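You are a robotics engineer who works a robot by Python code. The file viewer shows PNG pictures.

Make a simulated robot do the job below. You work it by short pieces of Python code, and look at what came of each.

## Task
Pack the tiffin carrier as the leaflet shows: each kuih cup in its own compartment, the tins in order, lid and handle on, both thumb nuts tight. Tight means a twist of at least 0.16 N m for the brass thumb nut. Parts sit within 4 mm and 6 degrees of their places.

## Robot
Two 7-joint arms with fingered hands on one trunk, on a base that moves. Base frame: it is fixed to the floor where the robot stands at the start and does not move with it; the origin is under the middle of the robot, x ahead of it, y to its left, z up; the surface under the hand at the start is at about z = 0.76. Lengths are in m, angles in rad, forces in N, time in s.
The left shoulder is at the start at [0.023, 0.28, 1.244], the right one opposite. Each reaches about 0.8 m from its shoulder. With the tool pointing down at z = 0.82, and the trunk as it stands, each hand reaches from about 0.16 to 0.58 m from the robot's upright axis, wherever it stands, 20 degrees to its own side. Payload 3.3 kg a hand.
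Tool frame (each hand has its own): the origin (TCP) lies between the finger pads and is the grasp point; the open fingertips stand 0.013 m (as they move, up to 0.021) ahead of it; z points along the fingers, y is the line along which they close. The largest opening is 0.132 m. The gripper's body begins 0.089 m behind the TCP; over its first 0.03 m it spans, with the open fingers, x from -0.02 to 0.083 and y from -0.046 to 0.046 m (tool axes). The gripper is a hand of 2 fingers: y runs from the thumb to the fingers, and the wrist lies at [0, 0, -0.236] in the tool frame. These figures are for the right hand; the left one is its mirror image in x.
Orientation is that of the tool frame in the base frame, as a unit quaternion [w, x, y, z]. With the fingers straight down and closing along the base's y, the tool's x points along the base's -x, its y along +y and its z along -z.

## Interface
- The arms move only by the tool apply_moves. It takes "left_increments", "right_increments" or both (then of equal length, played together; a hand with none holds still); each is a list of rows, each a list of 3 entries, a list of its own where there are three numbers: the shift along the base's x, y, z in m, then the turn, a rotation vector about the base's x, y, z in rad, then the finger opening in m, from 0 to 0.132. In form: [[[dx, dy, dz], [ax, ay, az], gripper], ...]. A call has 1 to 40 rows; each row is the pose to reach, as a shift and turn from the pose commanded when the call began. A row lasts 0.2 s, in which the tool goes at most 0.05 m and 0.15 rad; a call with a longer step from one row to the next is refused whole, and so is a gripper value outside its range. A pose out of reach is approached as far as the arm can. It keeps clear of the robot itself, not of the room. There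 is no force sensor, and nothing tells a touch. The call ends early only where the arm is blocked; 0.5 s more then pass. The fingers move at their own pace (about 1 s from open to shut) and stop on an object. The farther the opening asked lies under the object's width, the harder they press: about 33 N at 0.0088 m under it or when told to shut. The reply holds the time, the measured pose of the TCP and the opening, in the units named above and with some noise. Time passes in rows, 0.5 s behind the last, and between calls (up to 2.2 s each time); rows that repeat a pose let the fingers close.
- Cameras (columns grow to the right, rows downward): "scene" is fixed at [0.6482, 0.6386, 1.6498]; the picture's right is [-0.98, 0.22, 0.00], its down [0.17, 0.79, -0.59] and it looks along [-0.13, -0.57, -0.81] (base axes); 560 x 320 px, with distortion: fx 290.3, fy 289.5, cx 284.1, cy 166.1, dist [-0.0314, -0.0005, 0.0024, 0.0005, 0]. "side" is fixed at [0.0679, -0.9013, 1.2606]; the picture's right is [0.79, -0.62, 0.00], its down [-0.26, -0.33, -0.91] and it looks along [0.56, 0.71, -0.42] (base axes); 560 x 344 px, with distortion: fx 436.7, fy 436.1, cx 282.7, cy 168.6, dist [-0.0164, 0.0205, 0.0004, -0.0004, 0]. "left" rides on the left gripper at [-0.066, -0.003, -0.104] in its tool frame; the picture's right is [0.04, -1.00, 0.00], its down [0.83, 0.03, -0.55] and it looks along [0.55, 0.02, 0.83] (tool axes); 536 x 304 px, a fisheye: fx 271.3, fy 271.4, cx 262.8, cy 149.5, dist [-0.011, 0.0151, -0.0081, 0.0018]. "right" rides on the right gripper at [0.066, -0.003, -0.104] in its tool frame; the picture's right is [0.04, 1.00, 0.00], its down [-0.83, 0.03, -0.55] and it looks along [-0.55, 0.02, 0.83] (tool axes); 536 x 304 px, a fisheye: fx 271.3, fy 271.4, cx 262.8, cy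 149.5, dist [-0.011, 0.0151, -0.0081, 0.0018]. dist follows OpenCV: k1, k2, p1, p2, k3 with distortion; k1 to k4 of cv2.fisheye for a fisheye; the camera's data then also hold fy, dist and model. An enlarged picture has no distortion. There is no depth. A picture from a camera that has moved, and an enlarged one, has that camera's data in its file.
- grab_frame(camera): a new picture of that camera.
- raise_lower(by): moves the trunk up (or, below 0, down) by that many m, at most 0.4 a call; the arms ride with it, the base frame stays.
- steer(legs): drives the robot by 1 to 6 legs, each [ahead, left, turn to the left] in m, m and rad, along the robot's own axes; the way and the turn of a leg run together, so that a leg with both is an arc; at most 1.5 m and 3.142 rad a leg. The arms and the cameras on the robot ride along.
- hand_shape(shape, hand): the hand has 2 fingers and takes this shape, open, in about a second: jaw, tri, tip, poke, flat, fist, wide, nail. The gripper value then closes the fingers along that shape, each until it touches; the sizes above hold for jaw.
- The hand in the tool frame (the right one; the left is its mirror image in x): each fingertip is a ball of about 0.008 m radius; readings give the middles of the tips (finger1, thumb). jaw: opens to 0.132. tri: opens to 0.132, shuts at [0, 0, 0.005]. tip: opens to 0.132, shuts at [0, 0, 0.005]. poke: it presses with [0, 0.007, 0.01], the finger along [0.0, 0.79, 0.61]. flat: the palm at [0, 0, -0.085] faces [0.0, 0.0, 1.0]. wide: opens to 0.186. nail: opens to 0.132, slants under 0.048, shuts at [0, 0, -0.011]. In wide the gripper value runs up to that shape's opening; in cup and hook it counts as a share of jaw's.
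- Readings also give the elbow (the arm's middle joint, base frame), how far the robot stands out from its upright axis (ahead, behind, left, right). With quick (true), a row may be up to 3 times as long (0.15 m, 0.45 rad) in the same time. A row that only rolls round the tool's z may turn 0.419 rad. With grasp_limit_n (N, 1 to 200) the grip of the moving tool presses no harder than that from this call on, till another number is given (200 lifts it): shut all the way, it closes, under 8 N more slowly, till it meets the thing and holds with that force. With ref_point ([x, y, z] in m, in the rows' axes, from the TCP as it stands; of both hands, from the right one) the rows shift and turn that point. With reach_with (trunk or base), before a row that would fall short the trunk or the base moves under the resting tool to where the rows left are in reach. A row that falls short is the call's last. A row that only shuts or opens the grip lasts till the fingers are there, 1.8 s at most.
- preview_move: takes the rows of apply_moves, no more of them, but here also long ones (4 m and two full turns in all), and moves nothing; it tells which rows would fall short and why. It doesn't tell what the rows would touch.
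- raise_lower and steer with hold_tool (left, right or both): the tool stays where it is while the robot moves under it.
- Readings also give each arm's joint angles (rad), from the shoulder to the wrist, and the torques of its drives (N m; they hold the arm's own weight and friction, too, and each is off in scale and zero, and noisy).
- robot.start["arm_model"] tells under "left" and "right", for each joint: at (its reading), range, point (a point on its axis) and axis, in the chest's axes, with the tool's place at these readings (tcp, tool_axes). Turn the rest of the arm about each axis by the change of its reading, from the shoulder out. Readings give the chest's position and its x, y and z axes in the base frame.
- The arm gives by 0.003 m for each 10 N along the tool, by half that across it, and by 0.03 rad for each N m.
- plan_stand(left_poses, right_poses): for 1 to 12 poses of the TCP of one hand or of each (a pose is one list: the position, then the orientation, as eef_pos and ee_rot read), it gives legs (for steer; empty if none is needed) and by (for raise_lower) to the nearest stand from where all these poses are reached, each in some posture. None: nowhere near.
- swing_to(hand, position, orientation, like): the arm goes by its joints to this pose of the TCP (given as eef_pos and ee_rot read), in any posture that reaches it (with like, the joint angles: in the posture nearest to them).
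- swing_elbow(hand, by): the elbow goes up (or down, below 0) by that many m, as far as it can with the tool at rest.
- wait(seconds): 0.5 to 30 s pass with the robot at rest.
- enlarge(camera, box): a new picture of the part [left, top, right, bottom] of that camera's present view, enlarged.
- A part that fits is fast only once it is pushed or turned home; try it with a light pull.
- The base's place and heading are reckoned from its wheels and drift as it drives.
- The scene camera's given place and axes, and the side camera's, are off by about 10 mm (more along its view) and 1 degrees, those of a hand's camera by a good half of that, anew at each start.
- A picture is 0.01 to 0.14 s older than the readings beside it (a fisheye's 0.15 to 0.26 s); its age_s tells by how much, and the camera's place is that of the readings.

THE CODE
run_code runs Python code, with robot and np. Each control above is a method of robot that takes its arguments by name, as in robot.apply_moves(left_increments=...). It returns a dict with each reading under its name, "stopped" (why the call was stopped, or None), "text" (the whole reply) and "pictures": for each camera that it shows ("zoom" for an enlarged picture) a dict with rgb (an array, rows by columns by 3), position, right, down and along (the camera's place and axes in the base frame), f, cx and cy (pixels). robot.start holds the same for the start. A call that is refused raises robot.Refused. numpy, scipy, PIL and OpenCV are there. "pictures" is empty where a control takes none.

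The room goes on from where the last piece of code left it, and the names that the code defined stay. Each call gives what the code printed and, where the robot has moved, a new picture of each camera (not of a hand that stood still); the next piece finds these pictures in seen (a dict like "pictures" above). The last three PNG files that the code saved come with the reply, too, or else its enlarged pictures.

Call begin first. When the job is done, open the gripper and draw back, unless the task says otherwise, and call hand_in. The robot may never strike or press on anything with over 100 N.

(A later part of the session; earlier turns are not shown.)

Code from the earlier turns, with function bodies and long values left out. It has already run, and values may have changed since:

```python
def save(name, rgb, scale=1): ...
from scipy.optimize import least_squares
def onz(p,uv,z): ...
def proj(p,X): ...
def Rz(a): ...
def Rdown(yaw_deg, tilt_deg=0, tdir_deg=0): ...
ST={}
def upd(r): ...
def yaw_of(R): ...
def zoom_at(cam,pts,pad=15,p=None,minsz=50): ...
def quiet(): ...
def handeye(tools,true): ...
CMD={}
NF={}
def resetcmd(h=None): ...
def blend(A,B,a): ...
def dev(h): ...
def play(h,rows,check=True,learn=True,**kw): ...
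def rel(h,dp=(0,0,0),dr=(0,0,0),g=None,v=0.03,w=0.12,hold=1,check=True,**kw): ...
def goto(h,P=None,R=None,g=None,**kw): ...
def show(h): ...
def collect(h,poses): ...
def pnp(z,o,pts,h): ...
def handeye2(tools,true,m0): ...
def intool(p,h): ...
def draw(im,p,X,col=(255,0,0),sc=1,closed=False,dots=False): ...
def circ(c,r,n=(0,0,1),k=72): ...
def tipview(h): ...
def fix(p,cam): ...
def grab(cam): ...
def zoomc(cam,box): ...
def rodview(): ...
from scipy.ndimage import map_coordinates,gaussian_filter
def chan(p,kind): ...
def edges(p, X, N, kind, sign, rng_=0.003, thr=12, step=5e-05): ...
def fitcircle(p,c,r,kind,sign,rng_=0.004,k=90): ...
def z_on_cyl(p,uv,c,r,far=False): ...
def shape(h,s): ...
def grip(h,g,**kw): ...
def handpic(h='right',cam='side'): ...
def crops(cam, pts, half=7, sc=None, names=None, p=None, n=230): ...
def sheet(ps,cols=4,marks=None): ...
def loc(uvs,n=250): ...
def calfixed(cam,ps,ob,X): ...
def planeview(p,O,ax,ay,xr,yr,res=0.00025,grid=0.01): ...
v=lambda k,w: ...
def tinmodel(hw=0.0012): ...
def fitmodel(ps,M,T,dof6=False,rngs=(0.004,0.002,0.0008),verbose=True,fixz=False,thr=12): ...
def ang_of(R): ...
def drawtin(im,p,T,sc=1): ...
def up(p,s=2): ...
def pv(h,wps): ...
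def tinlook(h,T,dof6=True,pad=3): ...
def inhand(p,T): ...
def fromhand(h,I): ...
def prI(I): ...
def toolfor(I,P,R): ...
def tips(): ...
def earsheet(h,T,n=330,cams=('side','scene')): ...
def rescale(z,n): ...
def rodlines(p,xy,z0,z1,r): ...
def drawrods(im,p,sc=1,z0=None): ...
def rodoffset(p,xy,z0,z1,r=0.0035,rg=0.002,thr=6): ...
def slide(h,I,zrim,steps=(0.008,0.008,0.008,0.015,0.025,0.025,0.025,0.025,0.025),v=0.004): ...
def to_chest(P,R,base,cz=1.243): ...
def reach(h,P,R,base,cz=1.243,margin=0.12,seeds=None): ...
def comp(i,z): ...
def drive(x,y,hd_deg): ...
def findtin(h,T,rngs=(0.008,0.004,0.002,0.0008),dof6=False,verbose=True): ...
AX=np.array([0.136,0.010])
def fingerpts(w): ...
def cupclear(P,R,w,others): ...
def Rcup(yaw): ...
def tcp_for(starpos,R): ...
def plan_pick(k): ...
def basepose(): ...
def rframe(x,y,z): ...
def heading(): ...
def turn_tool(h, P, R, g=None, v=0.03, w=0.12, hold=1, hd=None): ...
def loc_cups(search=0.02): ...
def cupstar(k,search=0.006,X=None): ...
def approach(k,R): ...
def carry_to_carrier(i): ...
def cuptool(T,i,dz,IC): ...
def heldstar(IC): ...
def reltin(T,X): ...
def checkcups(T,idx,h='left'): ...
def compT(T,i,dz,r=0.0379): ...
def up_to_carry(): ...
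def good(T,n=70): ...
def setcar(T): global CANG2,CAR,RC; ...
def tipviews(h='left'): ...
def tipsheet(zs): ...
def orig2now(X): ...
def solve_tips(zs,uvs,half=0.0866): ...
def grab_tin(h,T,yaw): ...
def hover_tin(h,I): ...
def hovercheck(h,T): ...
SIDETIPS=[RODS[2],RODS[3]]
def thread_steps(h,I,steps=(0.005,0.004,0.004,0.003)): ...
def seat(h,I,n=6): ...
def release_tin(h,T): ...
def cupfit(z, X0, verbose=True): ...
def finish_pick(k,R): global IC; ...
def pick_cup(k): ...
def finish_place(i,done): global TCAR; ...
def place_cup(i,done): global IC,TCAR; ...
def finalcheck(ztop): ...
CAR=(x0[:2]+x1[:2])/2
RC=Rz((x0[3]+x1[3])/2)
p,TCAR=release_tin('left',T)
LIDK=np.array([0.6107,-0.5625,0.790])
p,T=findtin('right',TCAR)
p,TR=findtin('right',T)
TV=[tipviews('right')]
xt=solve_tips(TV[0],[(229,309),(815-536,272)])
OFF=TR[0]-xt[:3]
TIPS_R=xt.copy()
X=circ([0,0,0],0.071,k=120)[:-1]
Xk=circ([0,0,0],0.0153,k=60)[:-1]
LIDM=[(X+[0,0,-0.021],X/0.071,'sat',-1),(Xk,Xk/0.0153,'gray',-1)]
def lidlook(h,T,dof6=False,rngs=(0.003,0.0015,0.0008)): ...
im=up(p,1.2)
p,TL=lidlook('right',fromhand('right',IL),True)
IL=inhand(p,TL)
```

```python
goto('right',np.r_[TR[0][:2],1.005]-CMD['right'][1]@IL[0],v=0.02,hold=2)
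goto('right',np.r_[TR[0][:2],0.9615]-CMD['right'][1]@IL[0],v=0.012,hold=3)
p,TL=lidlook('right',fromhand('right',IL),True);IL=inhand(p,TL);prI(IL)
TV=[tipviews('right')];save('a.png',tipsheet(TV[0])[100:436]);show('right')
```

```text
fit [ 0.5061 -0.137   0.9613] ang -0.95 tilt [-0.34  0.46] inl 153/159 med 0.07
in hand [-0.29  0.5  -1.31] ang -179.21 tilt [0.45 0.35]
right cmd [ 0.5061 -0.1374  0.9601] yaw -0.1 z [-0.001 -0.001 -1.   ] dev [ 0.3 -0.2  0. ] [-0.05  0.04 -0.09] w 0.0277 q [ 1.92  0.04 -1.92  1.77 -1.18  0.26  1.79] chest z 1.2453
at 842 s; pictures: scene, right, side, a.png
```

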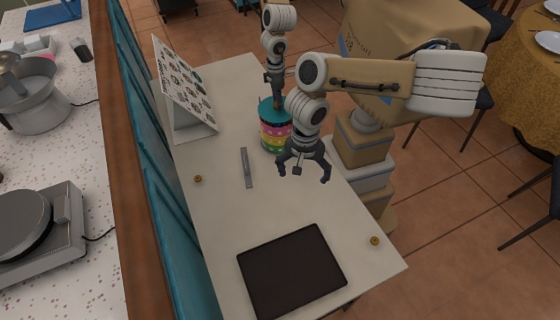

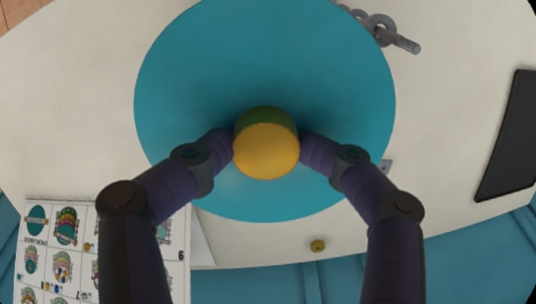

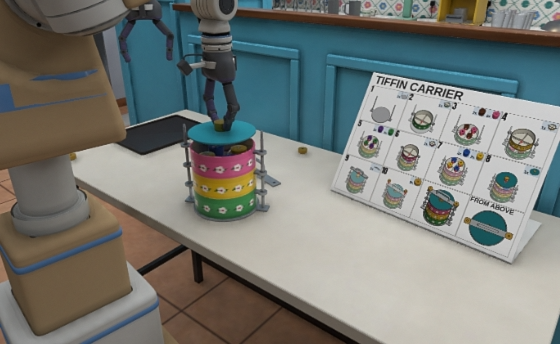

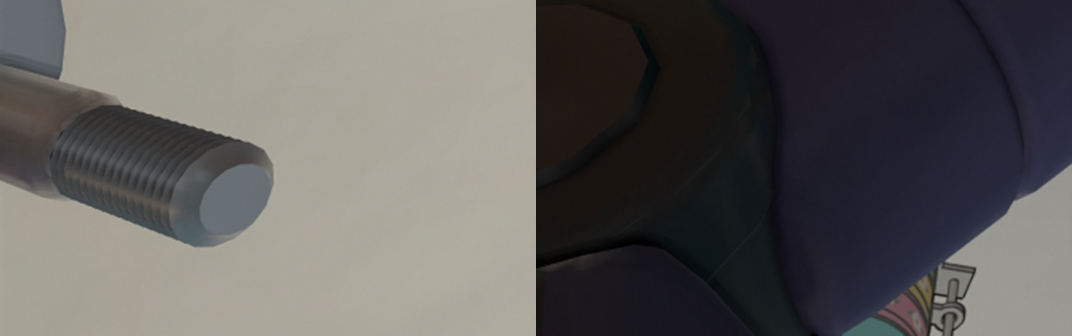

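```python
tip0=TIPS_R[:2]-0.0866*np.array([np.cos(TIPS_R[3]),np.sin(TIPS_R[3])])
now=onz(TV[0][0],(235,299),TIPS_R[2])[0];sh=now[:2]-tip0;print('frame shift',sh*1000)
tgt=TR[0][:2]+sh;print('lid err',(TL[0][:2]-tgt)*1000)
zl=TL[1][:,2];dr=np.cross(zl,[0,0,1])*0.8
rel('right',np.r_[tgt-TL[0][:2],-0.0215],dr,v=0.005,hold=3,learn=False)
p,TL=lidlook('right',fromhand('right',IL),True);IL=inhand(p,TL);prI(IL)
z1=zoom_at('right',[np.r_[tip0,0.948]],20,minsz=45)
zs=zoom_at('side',[np.r_[0.5098,-0.1328,0.89],np.r_[0.5098,-0.1328,0.94]],42)
save('a.png',z1['rgb'][100:436]);save('b.png',zs['rgb'],2)
```

```text
frame shift [-0.2417 -0.279 ]
lid err [0.0628 0.2997]
fit [ 0.506  -0.137   0.9396] ang -0.18 tilt [-0.22  0.09] inl 152/159 med 0.07
in hand [-0.28  0.5  -1.29] ang -179.96 tilt [0.46 0.36]
at 844 s; pictures: scene, right, side, a.png, b.png
```

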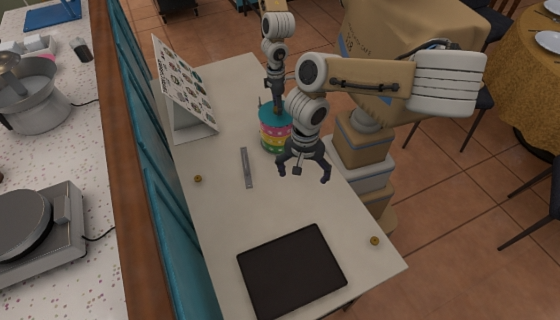

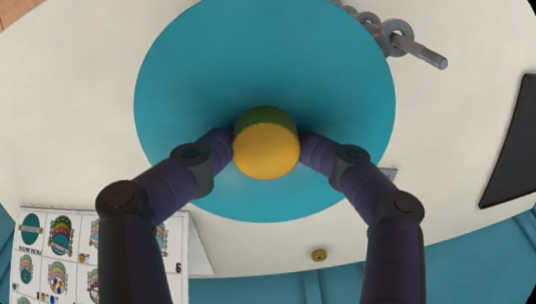

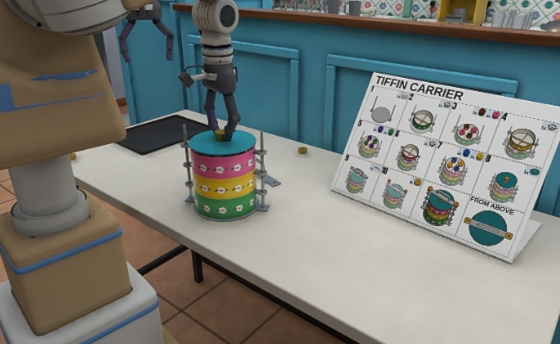

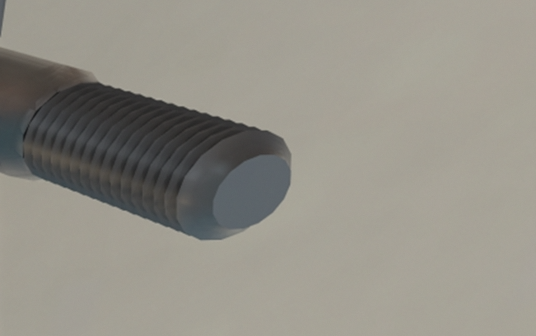

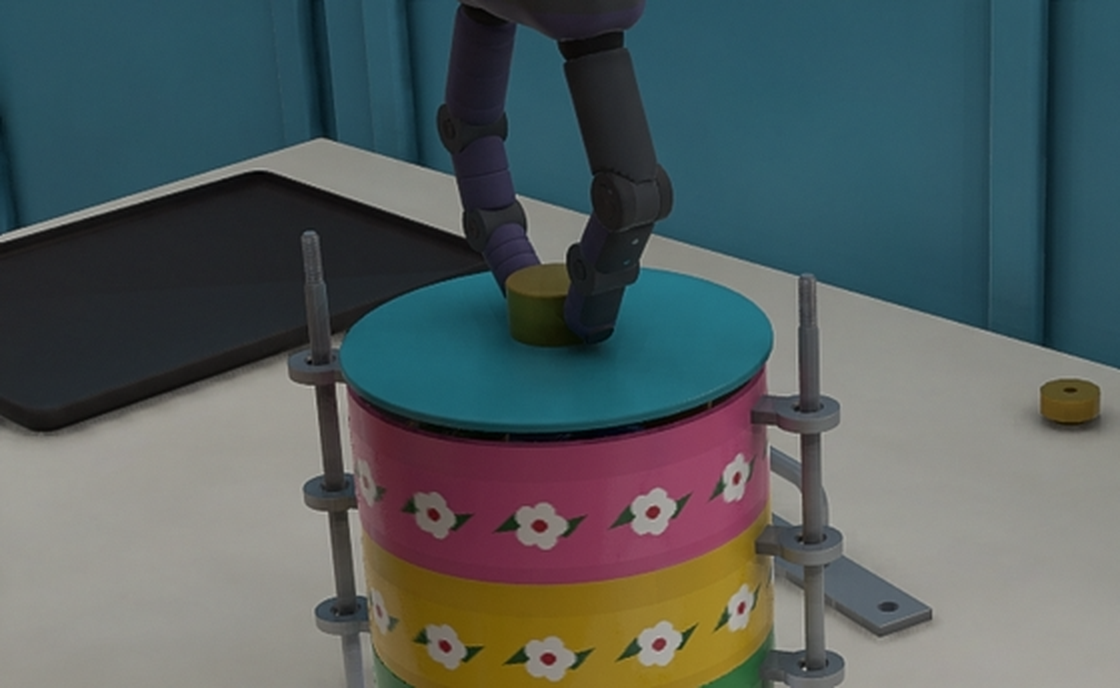

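```python
now=onz(z1,(252,291),TIPS_R[2])[0];sh=now[:2]-tip0;tgt=TR[0][:2]+sh;print('lid err',(TL[0][:2]-tgt)*1000)
for i in range(8):
    rel('right',[0,0,-0.0015],hold=2)
    p=zoom_at('right',circ(TL[0]-[0,0,0.02],0.08),3);TL=fitmodel(p,LIDM,fromhand('right',IL),True,(0.003,0.0015,0.0008),verbose=False);I2=inhand(p,TL);print(CMD['right'][0][2].round(4),TL[0],np.degrees(TL[1][:2,2]).round(2),end=' ');prI(I2)
    if I2[0][2]-IL[0][2]<-0.0005 or np.linalg.norm(I2[1][:2,2]-IL[1][:2,2])>0.012: print('touch');break
zs=zoom_at('side',[np.r_[0.5098,-0.1328,0.89],np.r_[0.5098,-0.1328,0.94]],42);save('b.png',zs['rgb'],2)
```

```text
lid err [-0.1966 -0.9818]
0.9371 [ 0.507  -0.1381  0.9376] [-0.16  0.1 ] in hand [-0.27  0.48 -1.27] ang -178.84 tilt [0.39 0.36]
0.9356 [ 0.5068 -0.1371  0.9366] [-0.26  0.09] in hand [-0.25  0.5  -1.28] ang -179.24 tilt [0.47 0.34]
0.9341 [ 0.5065 -0.1376  0.935 ] [-0.23  0.11] in hand [-0.27  0.54 -1.27] ang -179.61 tilt [0.45 0.38]
0.9326 [ 0.5065 -0.1375  0.9336] [-0.19  0.09] in hand [-0.27  0.5  -1.26] ang -179.60 tilt [0.42 0.35]
0.9311 [ 0.5064 -0.1373  0.933 ] [-0.02  0.1 ] in hand [-0.31  0.56 -1.46] ang -179.73 tilt [0.21 0.38]
0.9296 [ 0.5065 -0.1372  0.9326] [0.01 0.07] in hand [-0.19  0.52 -1.88] ang -179.59 tilt [0.21 0.35]
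touch
at 848 s; pictures: scene, right, side, b.png
```

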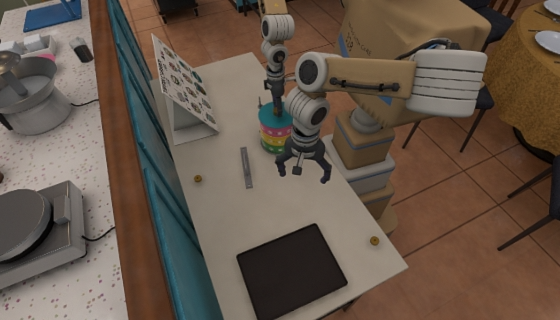

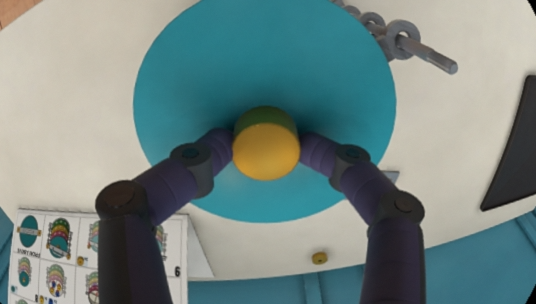

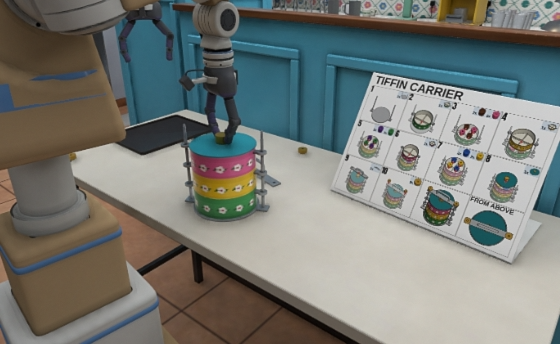

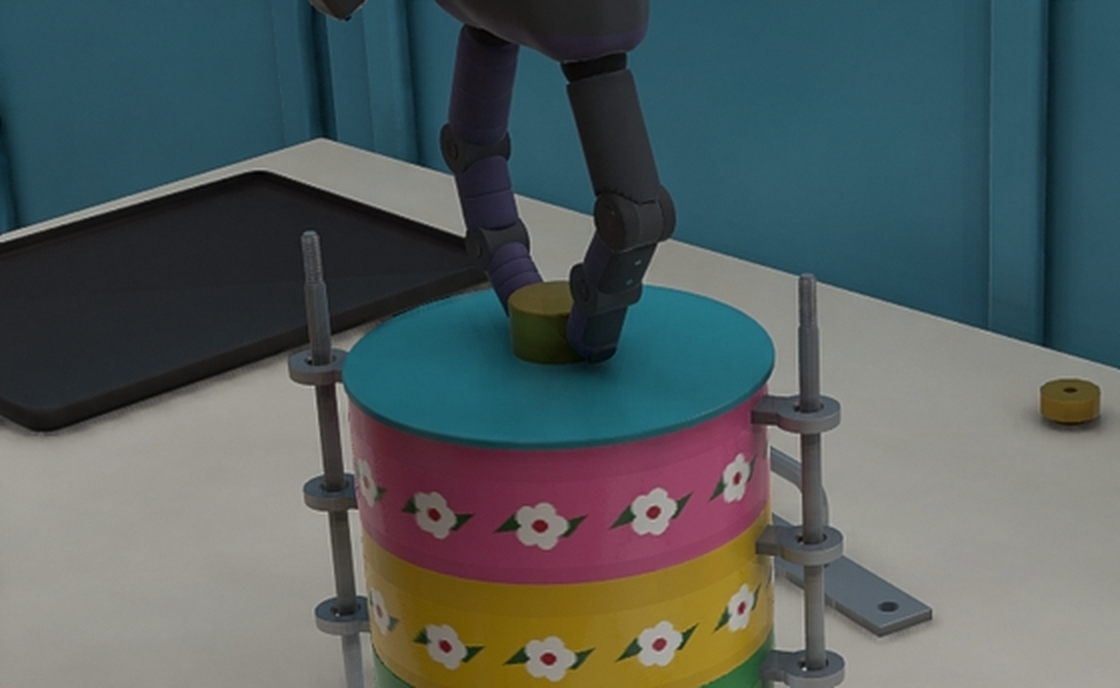

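```python
def sideknob():
    return zoomc('side',[190,125,262,165])
grip('right',0.045);rel('right',[0,0,0.025],v=0.006,hold=2);s0=sideknob()
p,TL=lidlook('right',TL,True)
grip('right',0.002,grasp_limit_n=10);grip('right',0.002)
goto('right',np.r_[TL[0][:2],TL[0][2]+0.017],v=0.003,hold=2,learn=False)
t0=np.array(ST['right_joint torques'])
for i in range(4):
    rel('right',[0,0,-0.002],hold=2);print(CMD['right'][0][2].round(4),dev('right')[0].round(1),(np.array(ST['right_joint torques'])-t0).round(2),ST['right_fingertips'])
s1=sideknob()
rel('right',[0,0,0.03],v=0.006,hold=2);grip('right',0.09);s2=sideknob()
p,TL=lidlook('right',TL,True)
save('a.png',np.vstack([s['rgb'][20:330] for s in(s0,s1,s2)]),1.2)
```

```text
fit [ 0.5059 -0.1374  0.9323] ang 1.05 tilt [ 0.34 -0.09] inl 157/164 med 0.06
0.9473 [ 1.8 -1.2  0.2] [-0.86 -0.06 -0.2  -0.54  0.   -0.02 -0.04] [[0.0005, 0.0054, 0.0052], [0.0001, -0.0061, 0.005]]
0.9453 [1.4 0.1 1.8] [-1.48 -0.79 -0.61 -0.73  0.14 -0.03 -0.06] [[0.0005, 0.0054, 0.0052], [0.0007, -0.0056, 0.0044]]
0.9433 [1.5 0.3 3.7] [-2.62 -1.69 -1.56 -0.5   0.31 -0.18 -0.11] [[-0.0001, 0.0055, 0.0059], [0.0007, -0.0056, 0.0044]]
NOTE dev right [1.3 0.6 5.5] [ 0.03 -0.03  0.02]
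0.9413 [1.3 0.6 5.5] [-4.58 -1.99 -2.31  0.07  0.59  0.01 -0.06] [[-0.0001, 0.0055, 0.0059], [0.0007, -0.0056, 0.0044]]
fit [ 0.5067 -0.1374  0.934 ] ang -1.74 tilt [-0.2  -0.14] inl 165/174 med 0.06
at 861 s; pictures: scene, right, side, a.png
```

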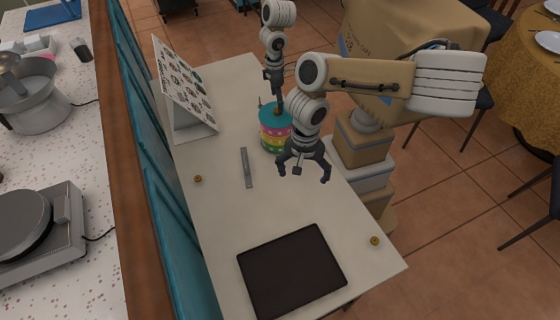

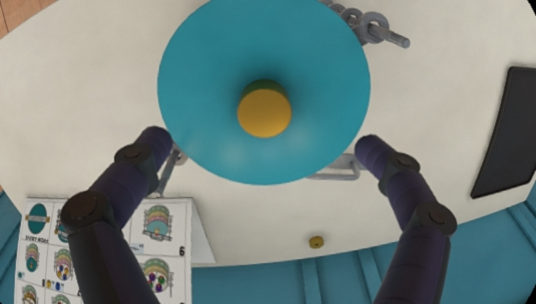

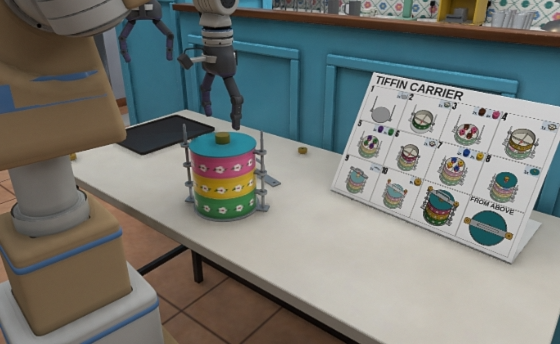

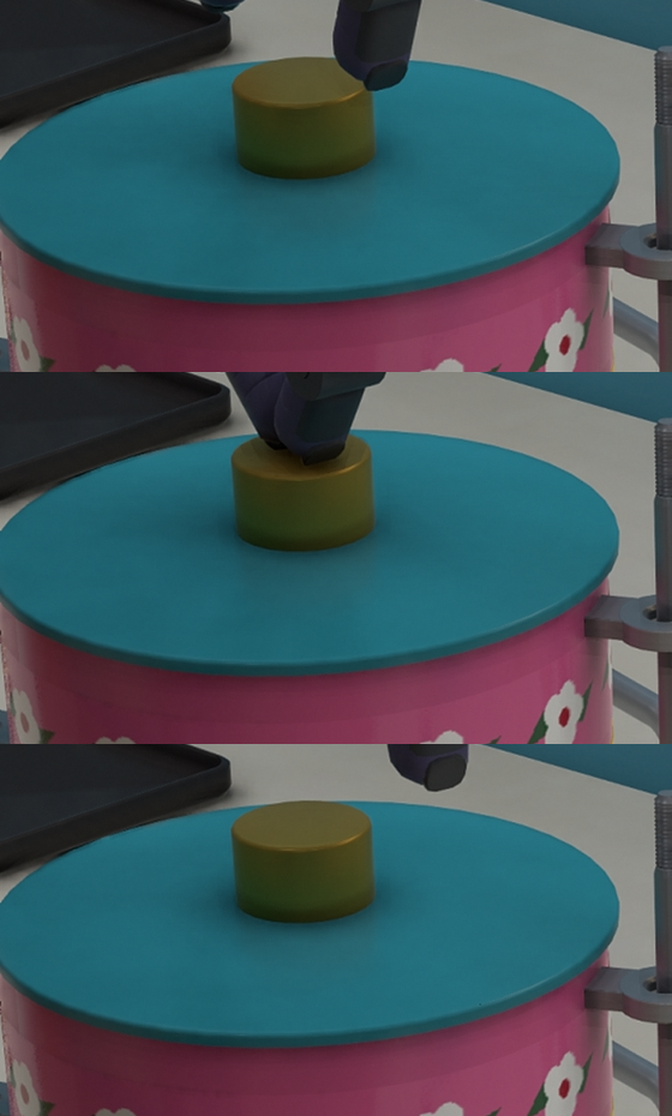

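```python
goto('right',np.r_[CMD['right'][0][:2],1.01]);goto('right',rframe(0.36,-0.33,1.0),Rdown(heading()),g=0.05);goto('right',rframe(0.30,-0.46,0.96))
turn_tool('left',rframe(0.41,0.27,1.04),Rdown(heading()+40))
drive(*AX,-34)
HD=orig2now([0.656,-0.031,0.765]);print(HD)
turn_tool('left',np.r_[HD[:2]+[0.03,0],0.99],Rdown(0));goto('left',np.r_[HD[:2]+[0.04,0],0.90],g=0.09,hold=3);show('left')
HV=[zoom_at('left',[HD+[0,0.11,0],HD-[0,0.11,0]],5)];save('a.png',HV[0]['rgb'][130:400],2.5)
```

```text
base [0.1432, 0.0129, -0.59] [0.487, 0.312, 0.469, 0.625]
[ 0.6549 -0.0411  0.765 ]
left cmd [ 0.6951 -0.0407  0.9004] yaw -0.0 z [-0.     0.001 -1.   ] dev [0.3 0.7 0.8] [0.04 0.   0.  ] w 0.0891 q [ 1.77  0.3  -2.23  1.13 -1.08  0.4  -1.67] chest z 1.2436
at 875 s; pictures: scene, right, left, side, a.png
```

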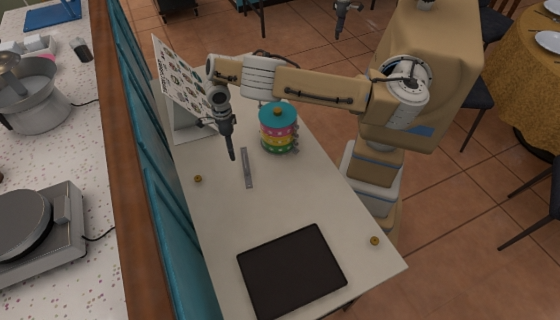

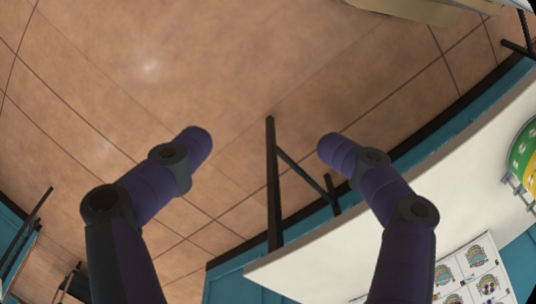

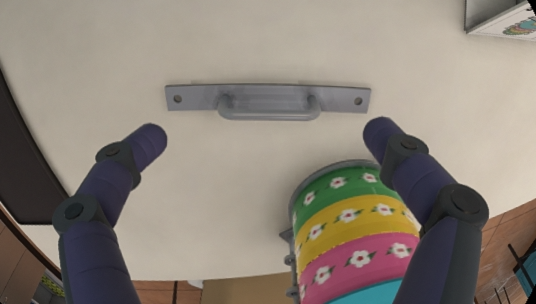

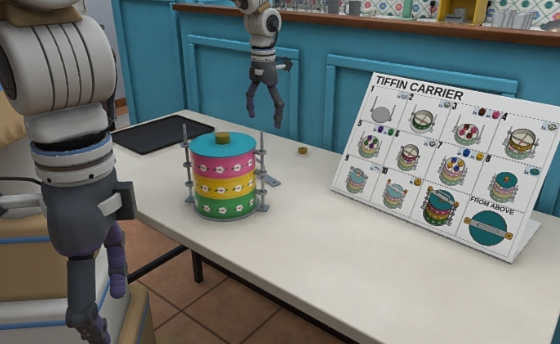

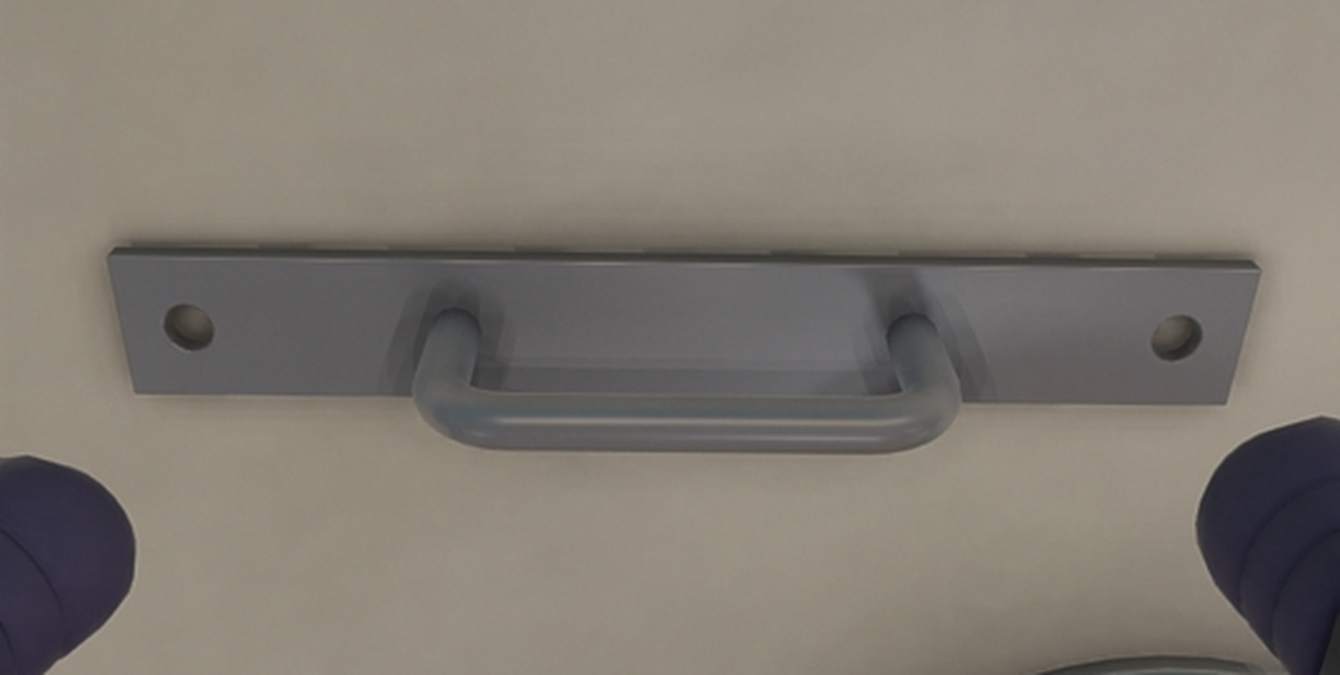

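```python
h25=lambda u,v:((u+.5)/2.5-.5,(v+.5)/2.5-.5+130)
def solve_pair(zs,uvs,c0,a0,half=0.0866):
    def res(x):
        return np.concatenate([proj(z,np.r_[x[:2]+s*half*np.array([np.cos(x[3]),np.sin(x[3])]),x[2]])[0]-u for z,u,s in zip(zs,uvs,(-1,1))])
    s=least_squares(res,np.r_[c0,np.radians(a0)],x_scale=1e-3);print('pair',s.x[:3],np.degrees(s.x[3]).round(2));return s.x
xh=solve_pair([HV[0]]*2,[h25(189,327),h25(1176,337)],HD,-90)
ax=np.array([np.cos(xh[3]),np.sin(xh[3]),0])
goto('left',np.r_[xh[:2]+[0.09,0],0.83],hold=3);show('left')
z=zoom_at('left',[xh[:3]+0.11*ax,xh[:3]-0.11*ax],5);HV.append(z)
im=planeview(z,xh[:3],ax,[0,0,-1],(-0.1,0.1),(-0.05,0.02),0.00016,0.01)
im0=planeview(HV[0],xh[:3],ax,[0,0,-1],(-0.1,0.1),(-0.05,0.02),0.00016,0.01)
save('a.png',np.vstack([im,im0]))
```

```text
pair [ 0.657  -0.0443  0.7643] -92.36
NOTE dev left [-2.8 -0.8  3.5] [0.04 0.11 0.  ]
left cmd [ 0.747  -0.0443  0.83  ] yaw -0.0 z [-0.     0.001 -1.   ] dev [-2.8 -0.8  3.5] [0.04 0.11 0.  ] w 0.0891 q [ 1.47  0.03 -2.57  0.39 -0.9   0.81 -1.83] chest z 1.2434
at 876 s; pictures: scene, left, side, a.png
```

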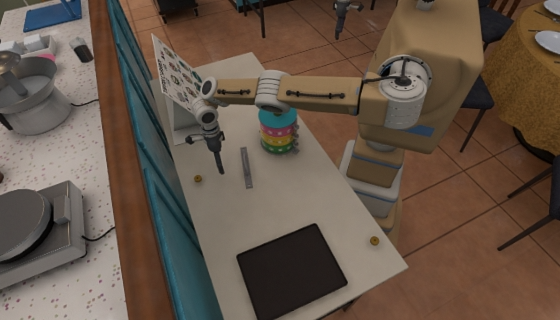

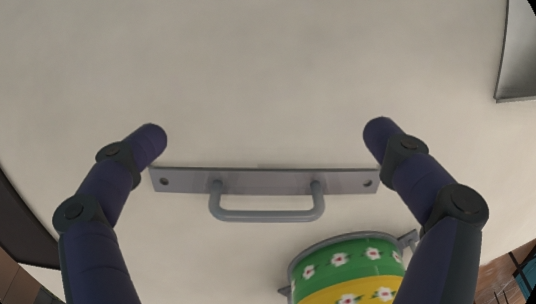

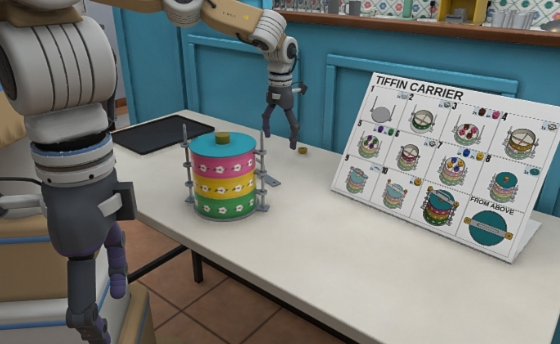

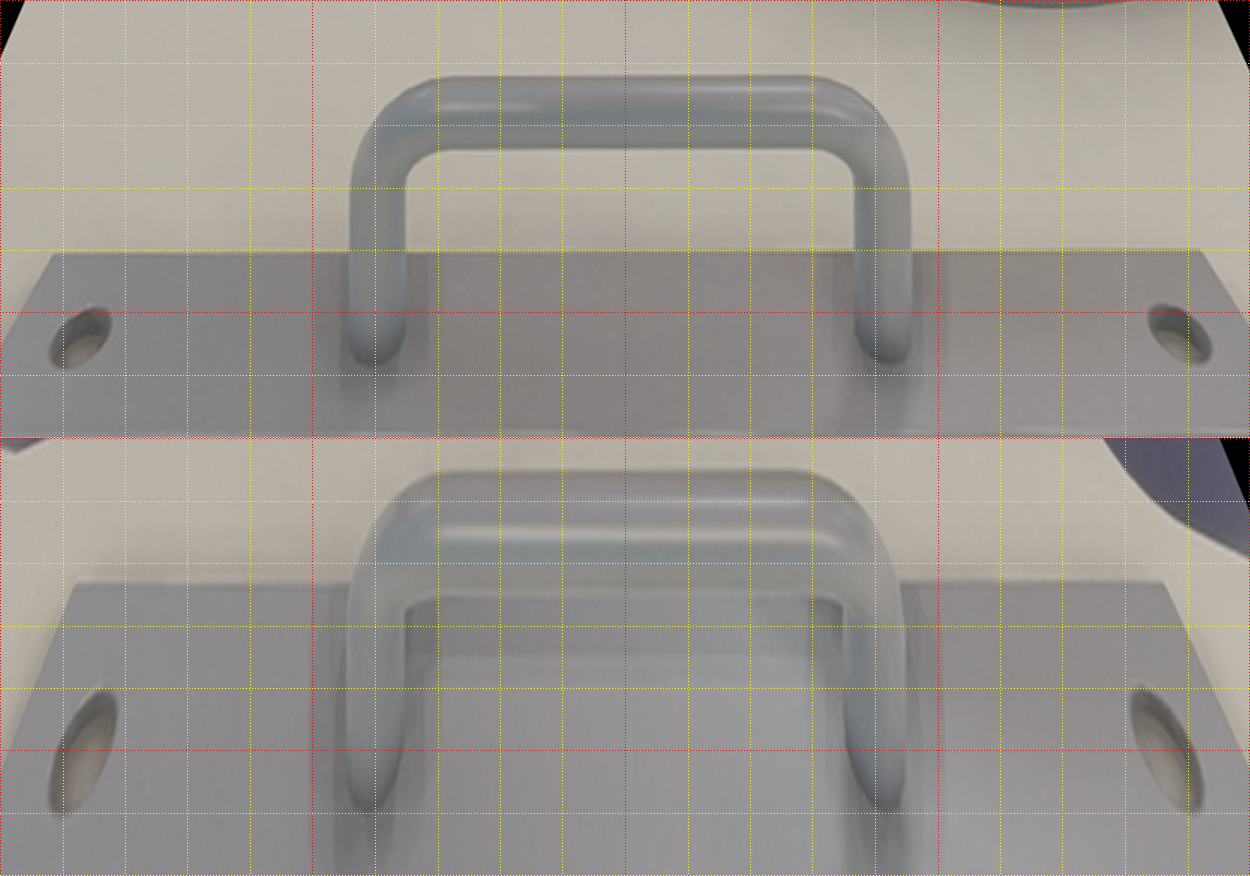

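```python
goto('left',np.r_[xh[:2]+[0.03,0],0.86],Rdown(-2.36),g=0.106,hold=1);goto('left',np.r_[xh[:2],0.83],hold=2);goto('left',np.r_[xh[:2],0.7873],v=0.008,hold=3);show('left')
def holeviews(c,a,h='left',pad=18):
    ax=np.array([np.cos(a),np.sin(a),0]);return [zoom_at(h,[np.array(c)+s*0.0866*ax],pad,minsz=2*pad) for s in(-1,1)]
zs=holeviews(xh[:3],xh[3],pad=28);save('a.png',tipsheet(zs)[80:456])
```

```text
NOTE dev left [-2.5  0.1  4. ] [-0.35 -0.22  0.07]
NOTE dev left [-5.2 -1.5  4.4] [-0.35 -0.22  0.07]
NOTE dev left [-4.4 -0.8  4.2] [-0.35 -0.11  0.07]
left cmd [ 0.657  -0.0443  0.7873] yaw -2.4 z [-0.  0. -1.] dev [-4.4 -0.8  4.2] [-0.35 -0.11  0.07] w 0.1046 q [ 1.45  0.28 -2.06  1.07 -1.03  0.12 -1.73] chest z 1.2461
at 880 s; pictures: scene, left, side, a.png
```

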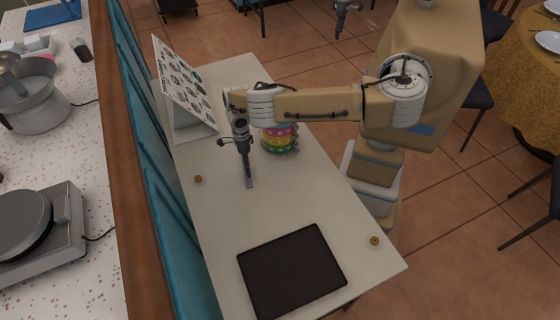

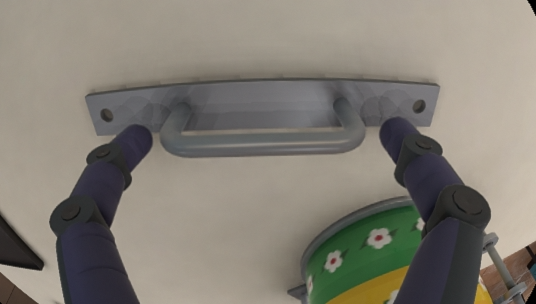

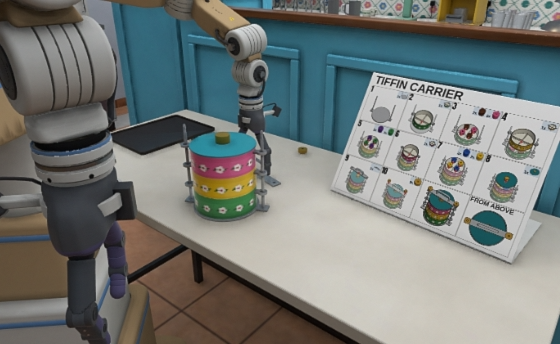

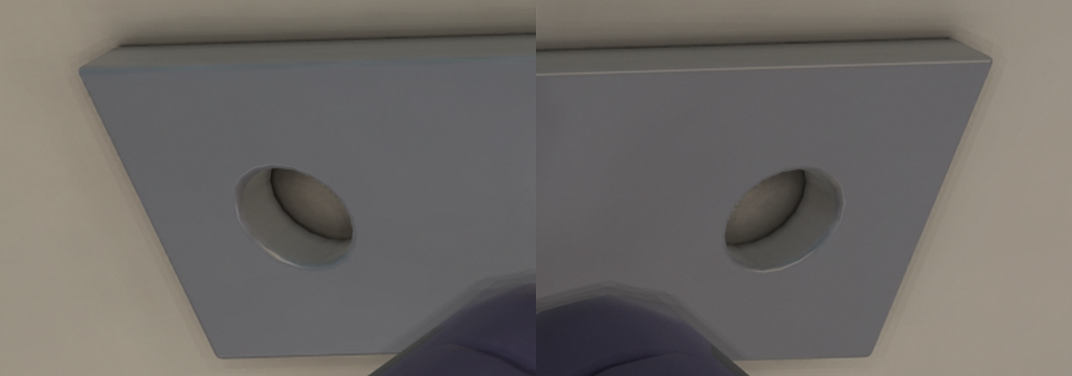

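```python
resetcmd('left');NF['left']=2
xh2=solve_pair(zs,[(295,297),(785-536,298)],xh[:3],-92.4)
Pt,Rt=zs[0]['T']
def hand_rel(z,x):
    Pt,Rt=z['T'];ax=np.array([np.cos(x[3]),np.sin(x[3]),0]);c=Rt.T@(x[:3]-Pt);a=Rt.T@ax;return c,a
c,a=hand_rel(zs[0],xh2);print(c*1000,np.degrees(np.arctan2(a[0],-a[1])))
rel('left',xh2[:3]+[0,0,0.023]-Pt,[0,0,np.radians(np.degrees(xh2[3])+90-yaw_of(Rt))],v=0.002,hold=3)
# hole finder: the top edge of each hole
def holefit(z,X,Rn=np.eye(3),r=0.0042):
    ang=np.linspace(0,2*np.pi,48,endpoint=False);N=np.c_[np.cos(ang),np.sin(ang),0*ang]
    g=chan(z,'gray');gy,gx=np.gradient(g);best=None
    def score(c,rr):
        u0=proj(z,c+N*(rr-0.00015));u1=proj(z,c+N*(rr+0.00015))
        return np.sqrt(np.abs(map_coordinates(g,u1.T[::-1],order=1)-map_coordinates(g,u0.T[::-1],order=1))).mean()
    c=np.array(X,float)
    for st,n in ((0.0002,12),(0.00005,4)):
        cand=[(score(c+[i*st,j*st,0],r),i,j) for i in range(-n,n+1) for j in range(-n,n+1)]
        s,i,j=max(cand);c=c+[i*st,j*st,0]
    return proj(z,c)[0],s
def handlelook(x,h='left',verbose=True):
    zs=holeviews(x[:3],x[3],h,pad=24);ax=np.array([np.cos(x[3]),np.sin(x[3]),0])
    us=[holefit(z,x[:3]+s*0.0866*ax) for z,s in zip(zs,(-1,1))]
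    x2=solve_pair(zs,[u[0] for u in us],x[:3],np.degrees(x[3]));c,a=hand_rel(zs[0],x2)
    print('  in hand',(c*1000).round(2),'ang %.2f'%np.degrees(np.arctan2(a[0],-a[1])),'score',[round(u[1],1) for u in us]);return zs,x2,(c,a)
def drawholes(zs,x):
    ims=[];ax=np.array([np.cos(x[3]),np.sin(x[3]),0])
    for z,s in zip(zs,(-1,1)):
        im=z['rgb'].copy();draw(im,z,circ(x[:3]+s*0.0866*ax,0.0042));ims.append(im)
    return np.hstack(ims)
zs,xh3,IH=handlelook(xh2);save('a.png',drawholes(zs,xh3)[80:456])
```

```text
pair [ 0.6563 -0.0444  0.7654] -92.37
[-4.5484  0.8542 26.0962] 0.11874328146324048
pair [ 0.6572 -0.0438  0.7654] -92.6
  in hand [ 0.43  1.34 22.32] ang 0.23 score [np.float32(3.1), np.float32(3.2)]
at 881 s; pictures: scene, left, side, a.png
```

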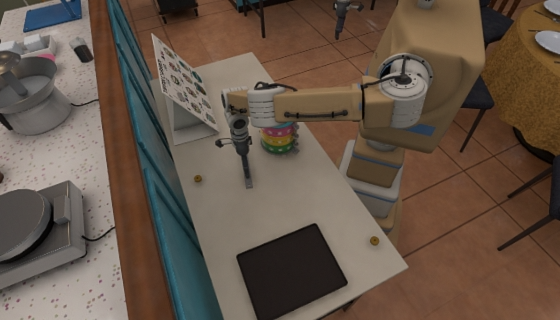

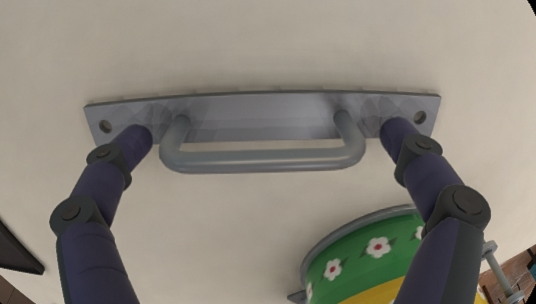

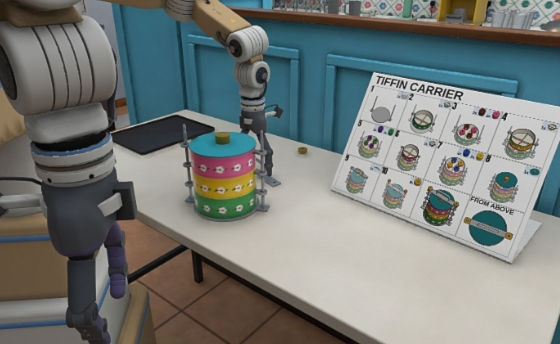

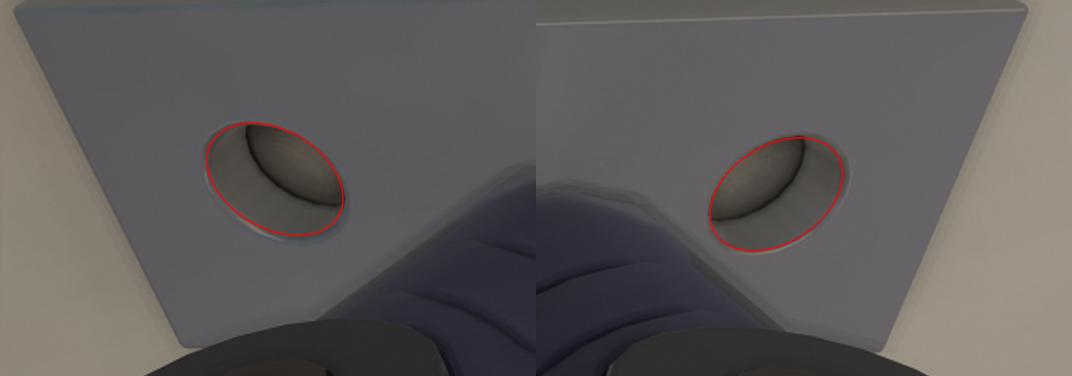

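```python
def handle_from(IH,h='left'):
    Pt,Rt=CMD[h];a=Rt@IH[1];return np.r_[Pt+Rt@IH[0],np.arctan2(a[1],a[0])]
rel('left',CMD['left'][1]@[0.0003,0.0010,0],hold=1)
grip('left',0.096,grasp_limit_n=15);grip('left',0.075);grip('left',0.075);print(ST['left_gripper_width'],ST['left_fingertips'])
zs,x,IH=handlelook(xh3)
rel('left',[0,0,0.015],v=0.004,hold=3);zs,x,IH=handlelook(handle_from(IH))
upd(robot.wait(seconds=2));zs,x,IH=handlelook(handle_from(IH))
rel('left',[0,0,0.06],v=0.015,hold=3);zs,x,IH=handlelook(handle_from(IH))
save('a.png',drawholes(zs,x)[80:456])
```

```text
0.0819 [[-0.0002, 0.0477, 0.0062], [-0.0002, -0.0508, 0.0046]]
pair [ 0.6571 -0.0441  0.7651] -92.57
  in hand [ 0.08 -0.33 22.9 ] ang 0.24 score [np.float32(3.1), np.float32(3.3)]
pair [ 0.6569 -0.0445  0.7802] -92.6
  in hand [ 0.   -0.54 23.14] ang 0.24 score [np.float32(3.1), np.float32(3.3)]
pair [ 0.6569 -0.0445  0.7802] -92.62
  in hand [-0.02 -0.53 23.13] ang 0.25 score [np.float32(3.2), np.float32(3.3)]
pair [ 0.6571 -0.0433  0.8394] -92.54
  in hand [ 0.16 -0.24 23.45] ang 0.21 score [np.float32(4.3), np.float32(4.4)]
at 890 s; pictures: scene, left, side, a.png
```

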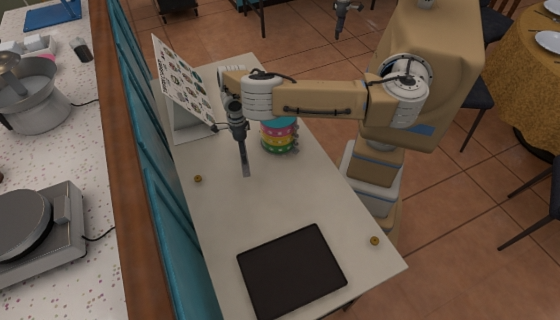

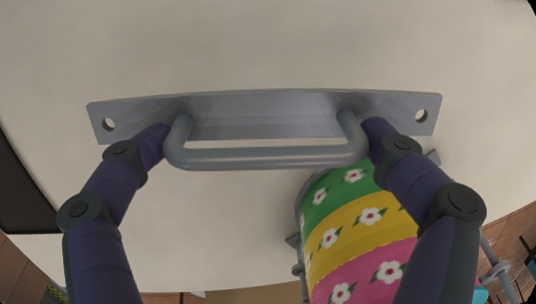

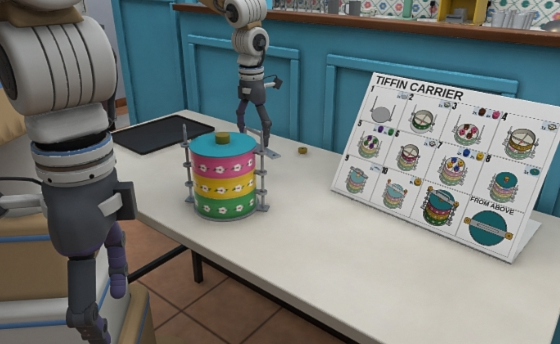

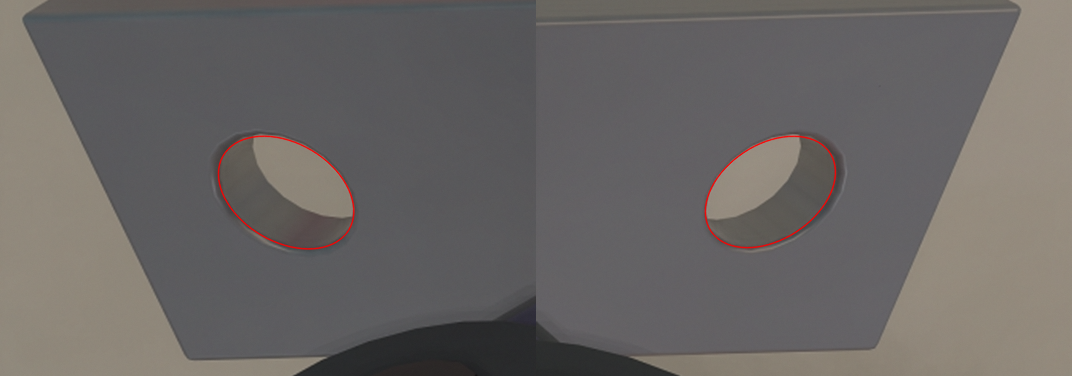

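```python
setcar(TCAR);ZT=0.948
goto('left',np.r_[CMD['left'][0][:2],1.02],v=0.02)
yawH=ang_of(RC)+90
turn_tool('left',np.r_[CAR,1.02],Rdown(yawH),v=0.02,w=0.07);goto('left',np.r_[CAR,1.012],hold=3);show('left')
zs,x,IH=handlelook(handle_from(IH))
tv=[zoom_at('left',[X],24,minsz=48) for X in tips()]
save('a.png',tipsheet(tv))
```

```text
left cmd [ 0.5062 -0.1392  1.012 ] yaw 36.8 z [-0.001  0.    -1.   ] dev [-0.5 -0.4 -0.5] [ 0.06  0.12 -0.33] w 0.0818 q [ 2.04  0.03 -1.95  1.55 -1.22  0.46 -0.39] chest z 1.2433
pair [ 0.5064 -0.1396  0.9882] -53.57
  in hand [-0.34 -0.1  23.65] ang 0.23 score [np.float32(3.2), np.float32(4.6)]
at 895 s; pictures: scene, left, side, a.png
```

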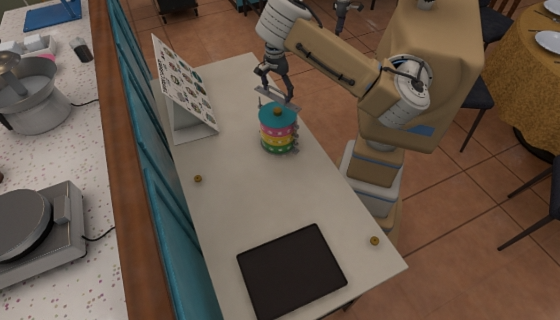

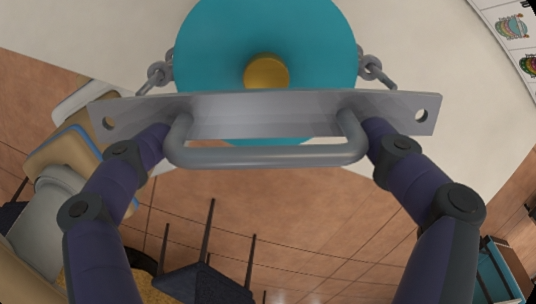

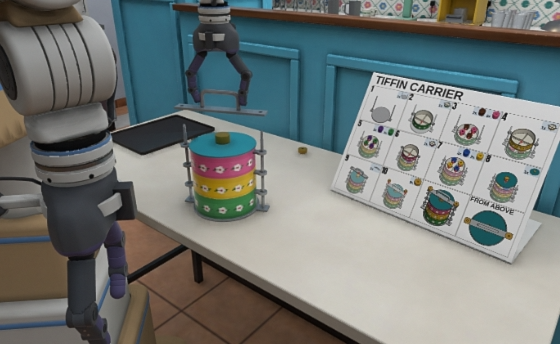

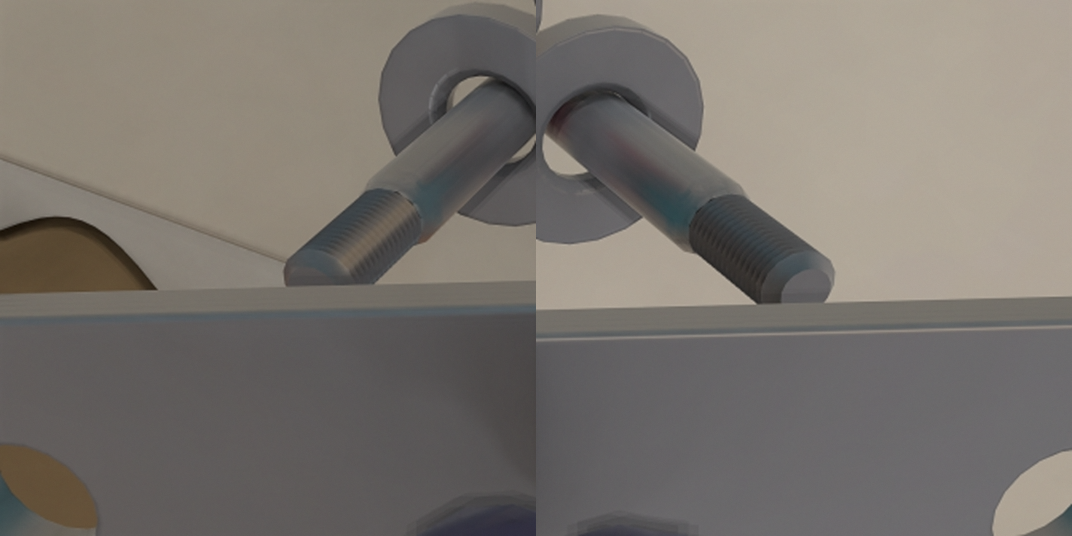

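```python
rel('left',CMD['left'][1]@[0.004,0,0],hold=3)
zs,x,IH=handlelook(handle_from(IH))
tv=[zoom_at('left',[X],24,minsz=48) for X in tips()]
save('a.png',tipsheet(tv)[100:436])
```

```text
pair [ 0.5027 -0.142   0.9883] -53.55
  in hand [-0.32 -0.06 23.59] ang 0.21 score [np.float32(3.3), np.float32(4.8)]
at 896 s; pictures: scene, left, side, a.png
```

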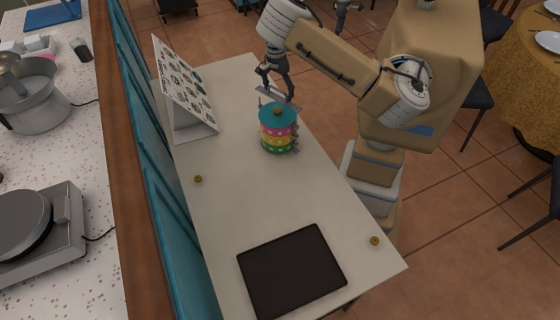

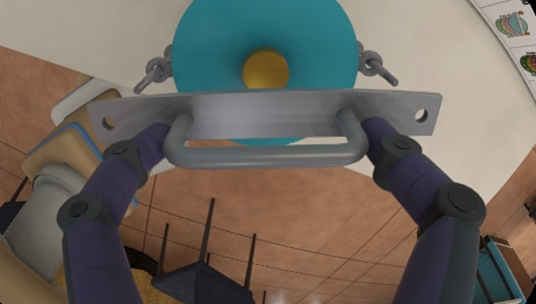

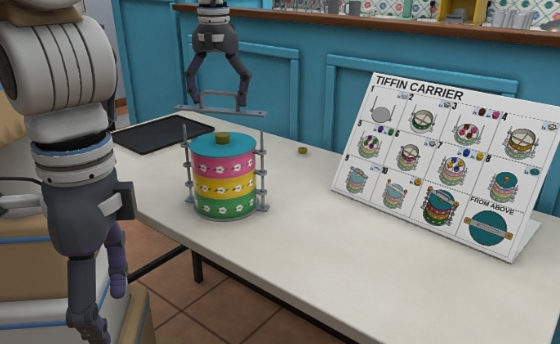

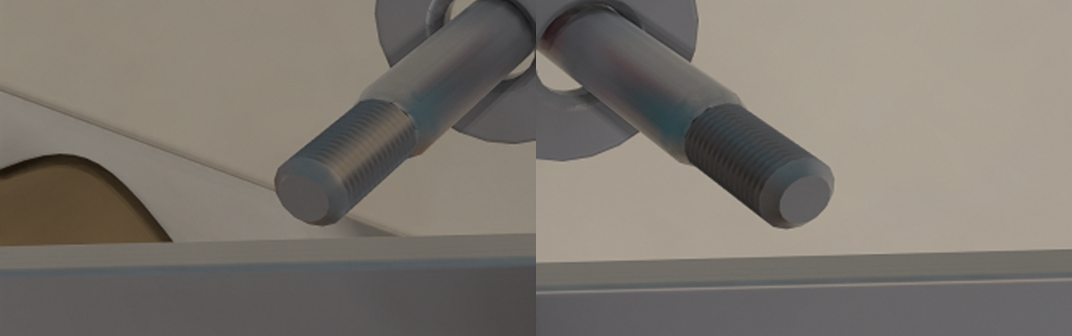

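```python
xt=solve_tips(tv,[(304,298),(805-536,300)]);CAR=xt[:2].copy();RC=Rz(xt[3]);ZT=xt[2]
print('delta',(xt[:3]-x[:3])*1000,np.degrees(xt[3]-x[3]))
rel('left',np.r_[xt[:2]-x[:2],0],[0,0,xt[3]-x[3]],hold=1)
rel('left',[0,0,xt[2]+0.0075-x[2]],v=0.006,hold=3,learn=False)
zs,x,IH=handlelook(handle_from(IH))
sd=[q['rgb'] for q in crops('side',SIDETIPS,n=536)]
tv=[zoom_at('left',[X,X-[0,0,0.045]],18) for X in tips()];ims=[]
for z,X in zip(tv,tips()):
    im=z['rgb'].copy();drawrods(im,z,1,0.90);ims.append(im);o=rodoffset(z,X[:2],0.905,0.915)
    print(o)
save('a.png',np.vstack([np.hstack(ims),np.hstack([s[120:420] for s in sd])]))
```

```text
tips [ 0.5061 -0.1412  0.9484] -53.18
delta [  3.3295   0.7776 -39.8569] 0.3721282667546995
pair [ 0.5067 -0.141   0.9558] -53.08
  in hand [-0.35 -0.09 23.72] ang 0.23 score [np.float32(3.2), np.float32(4.4)]
(array([-0.3123, -0.95  ,  0.    ]), np.float64(0.0001249999999999756), np.float64(0.0034250000000000057), [0.0006500000000000104, 1.905485318143274e-17])
(array([ 0.9995,  0.0306, -0.    ]), np.float64(0.00019999999999997125), np.float64(0.0036999999999999715), [1.734723475976807e-18, 0.0007500000000000053])
at 899 s; pictures: scene, left, side, a.png
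```

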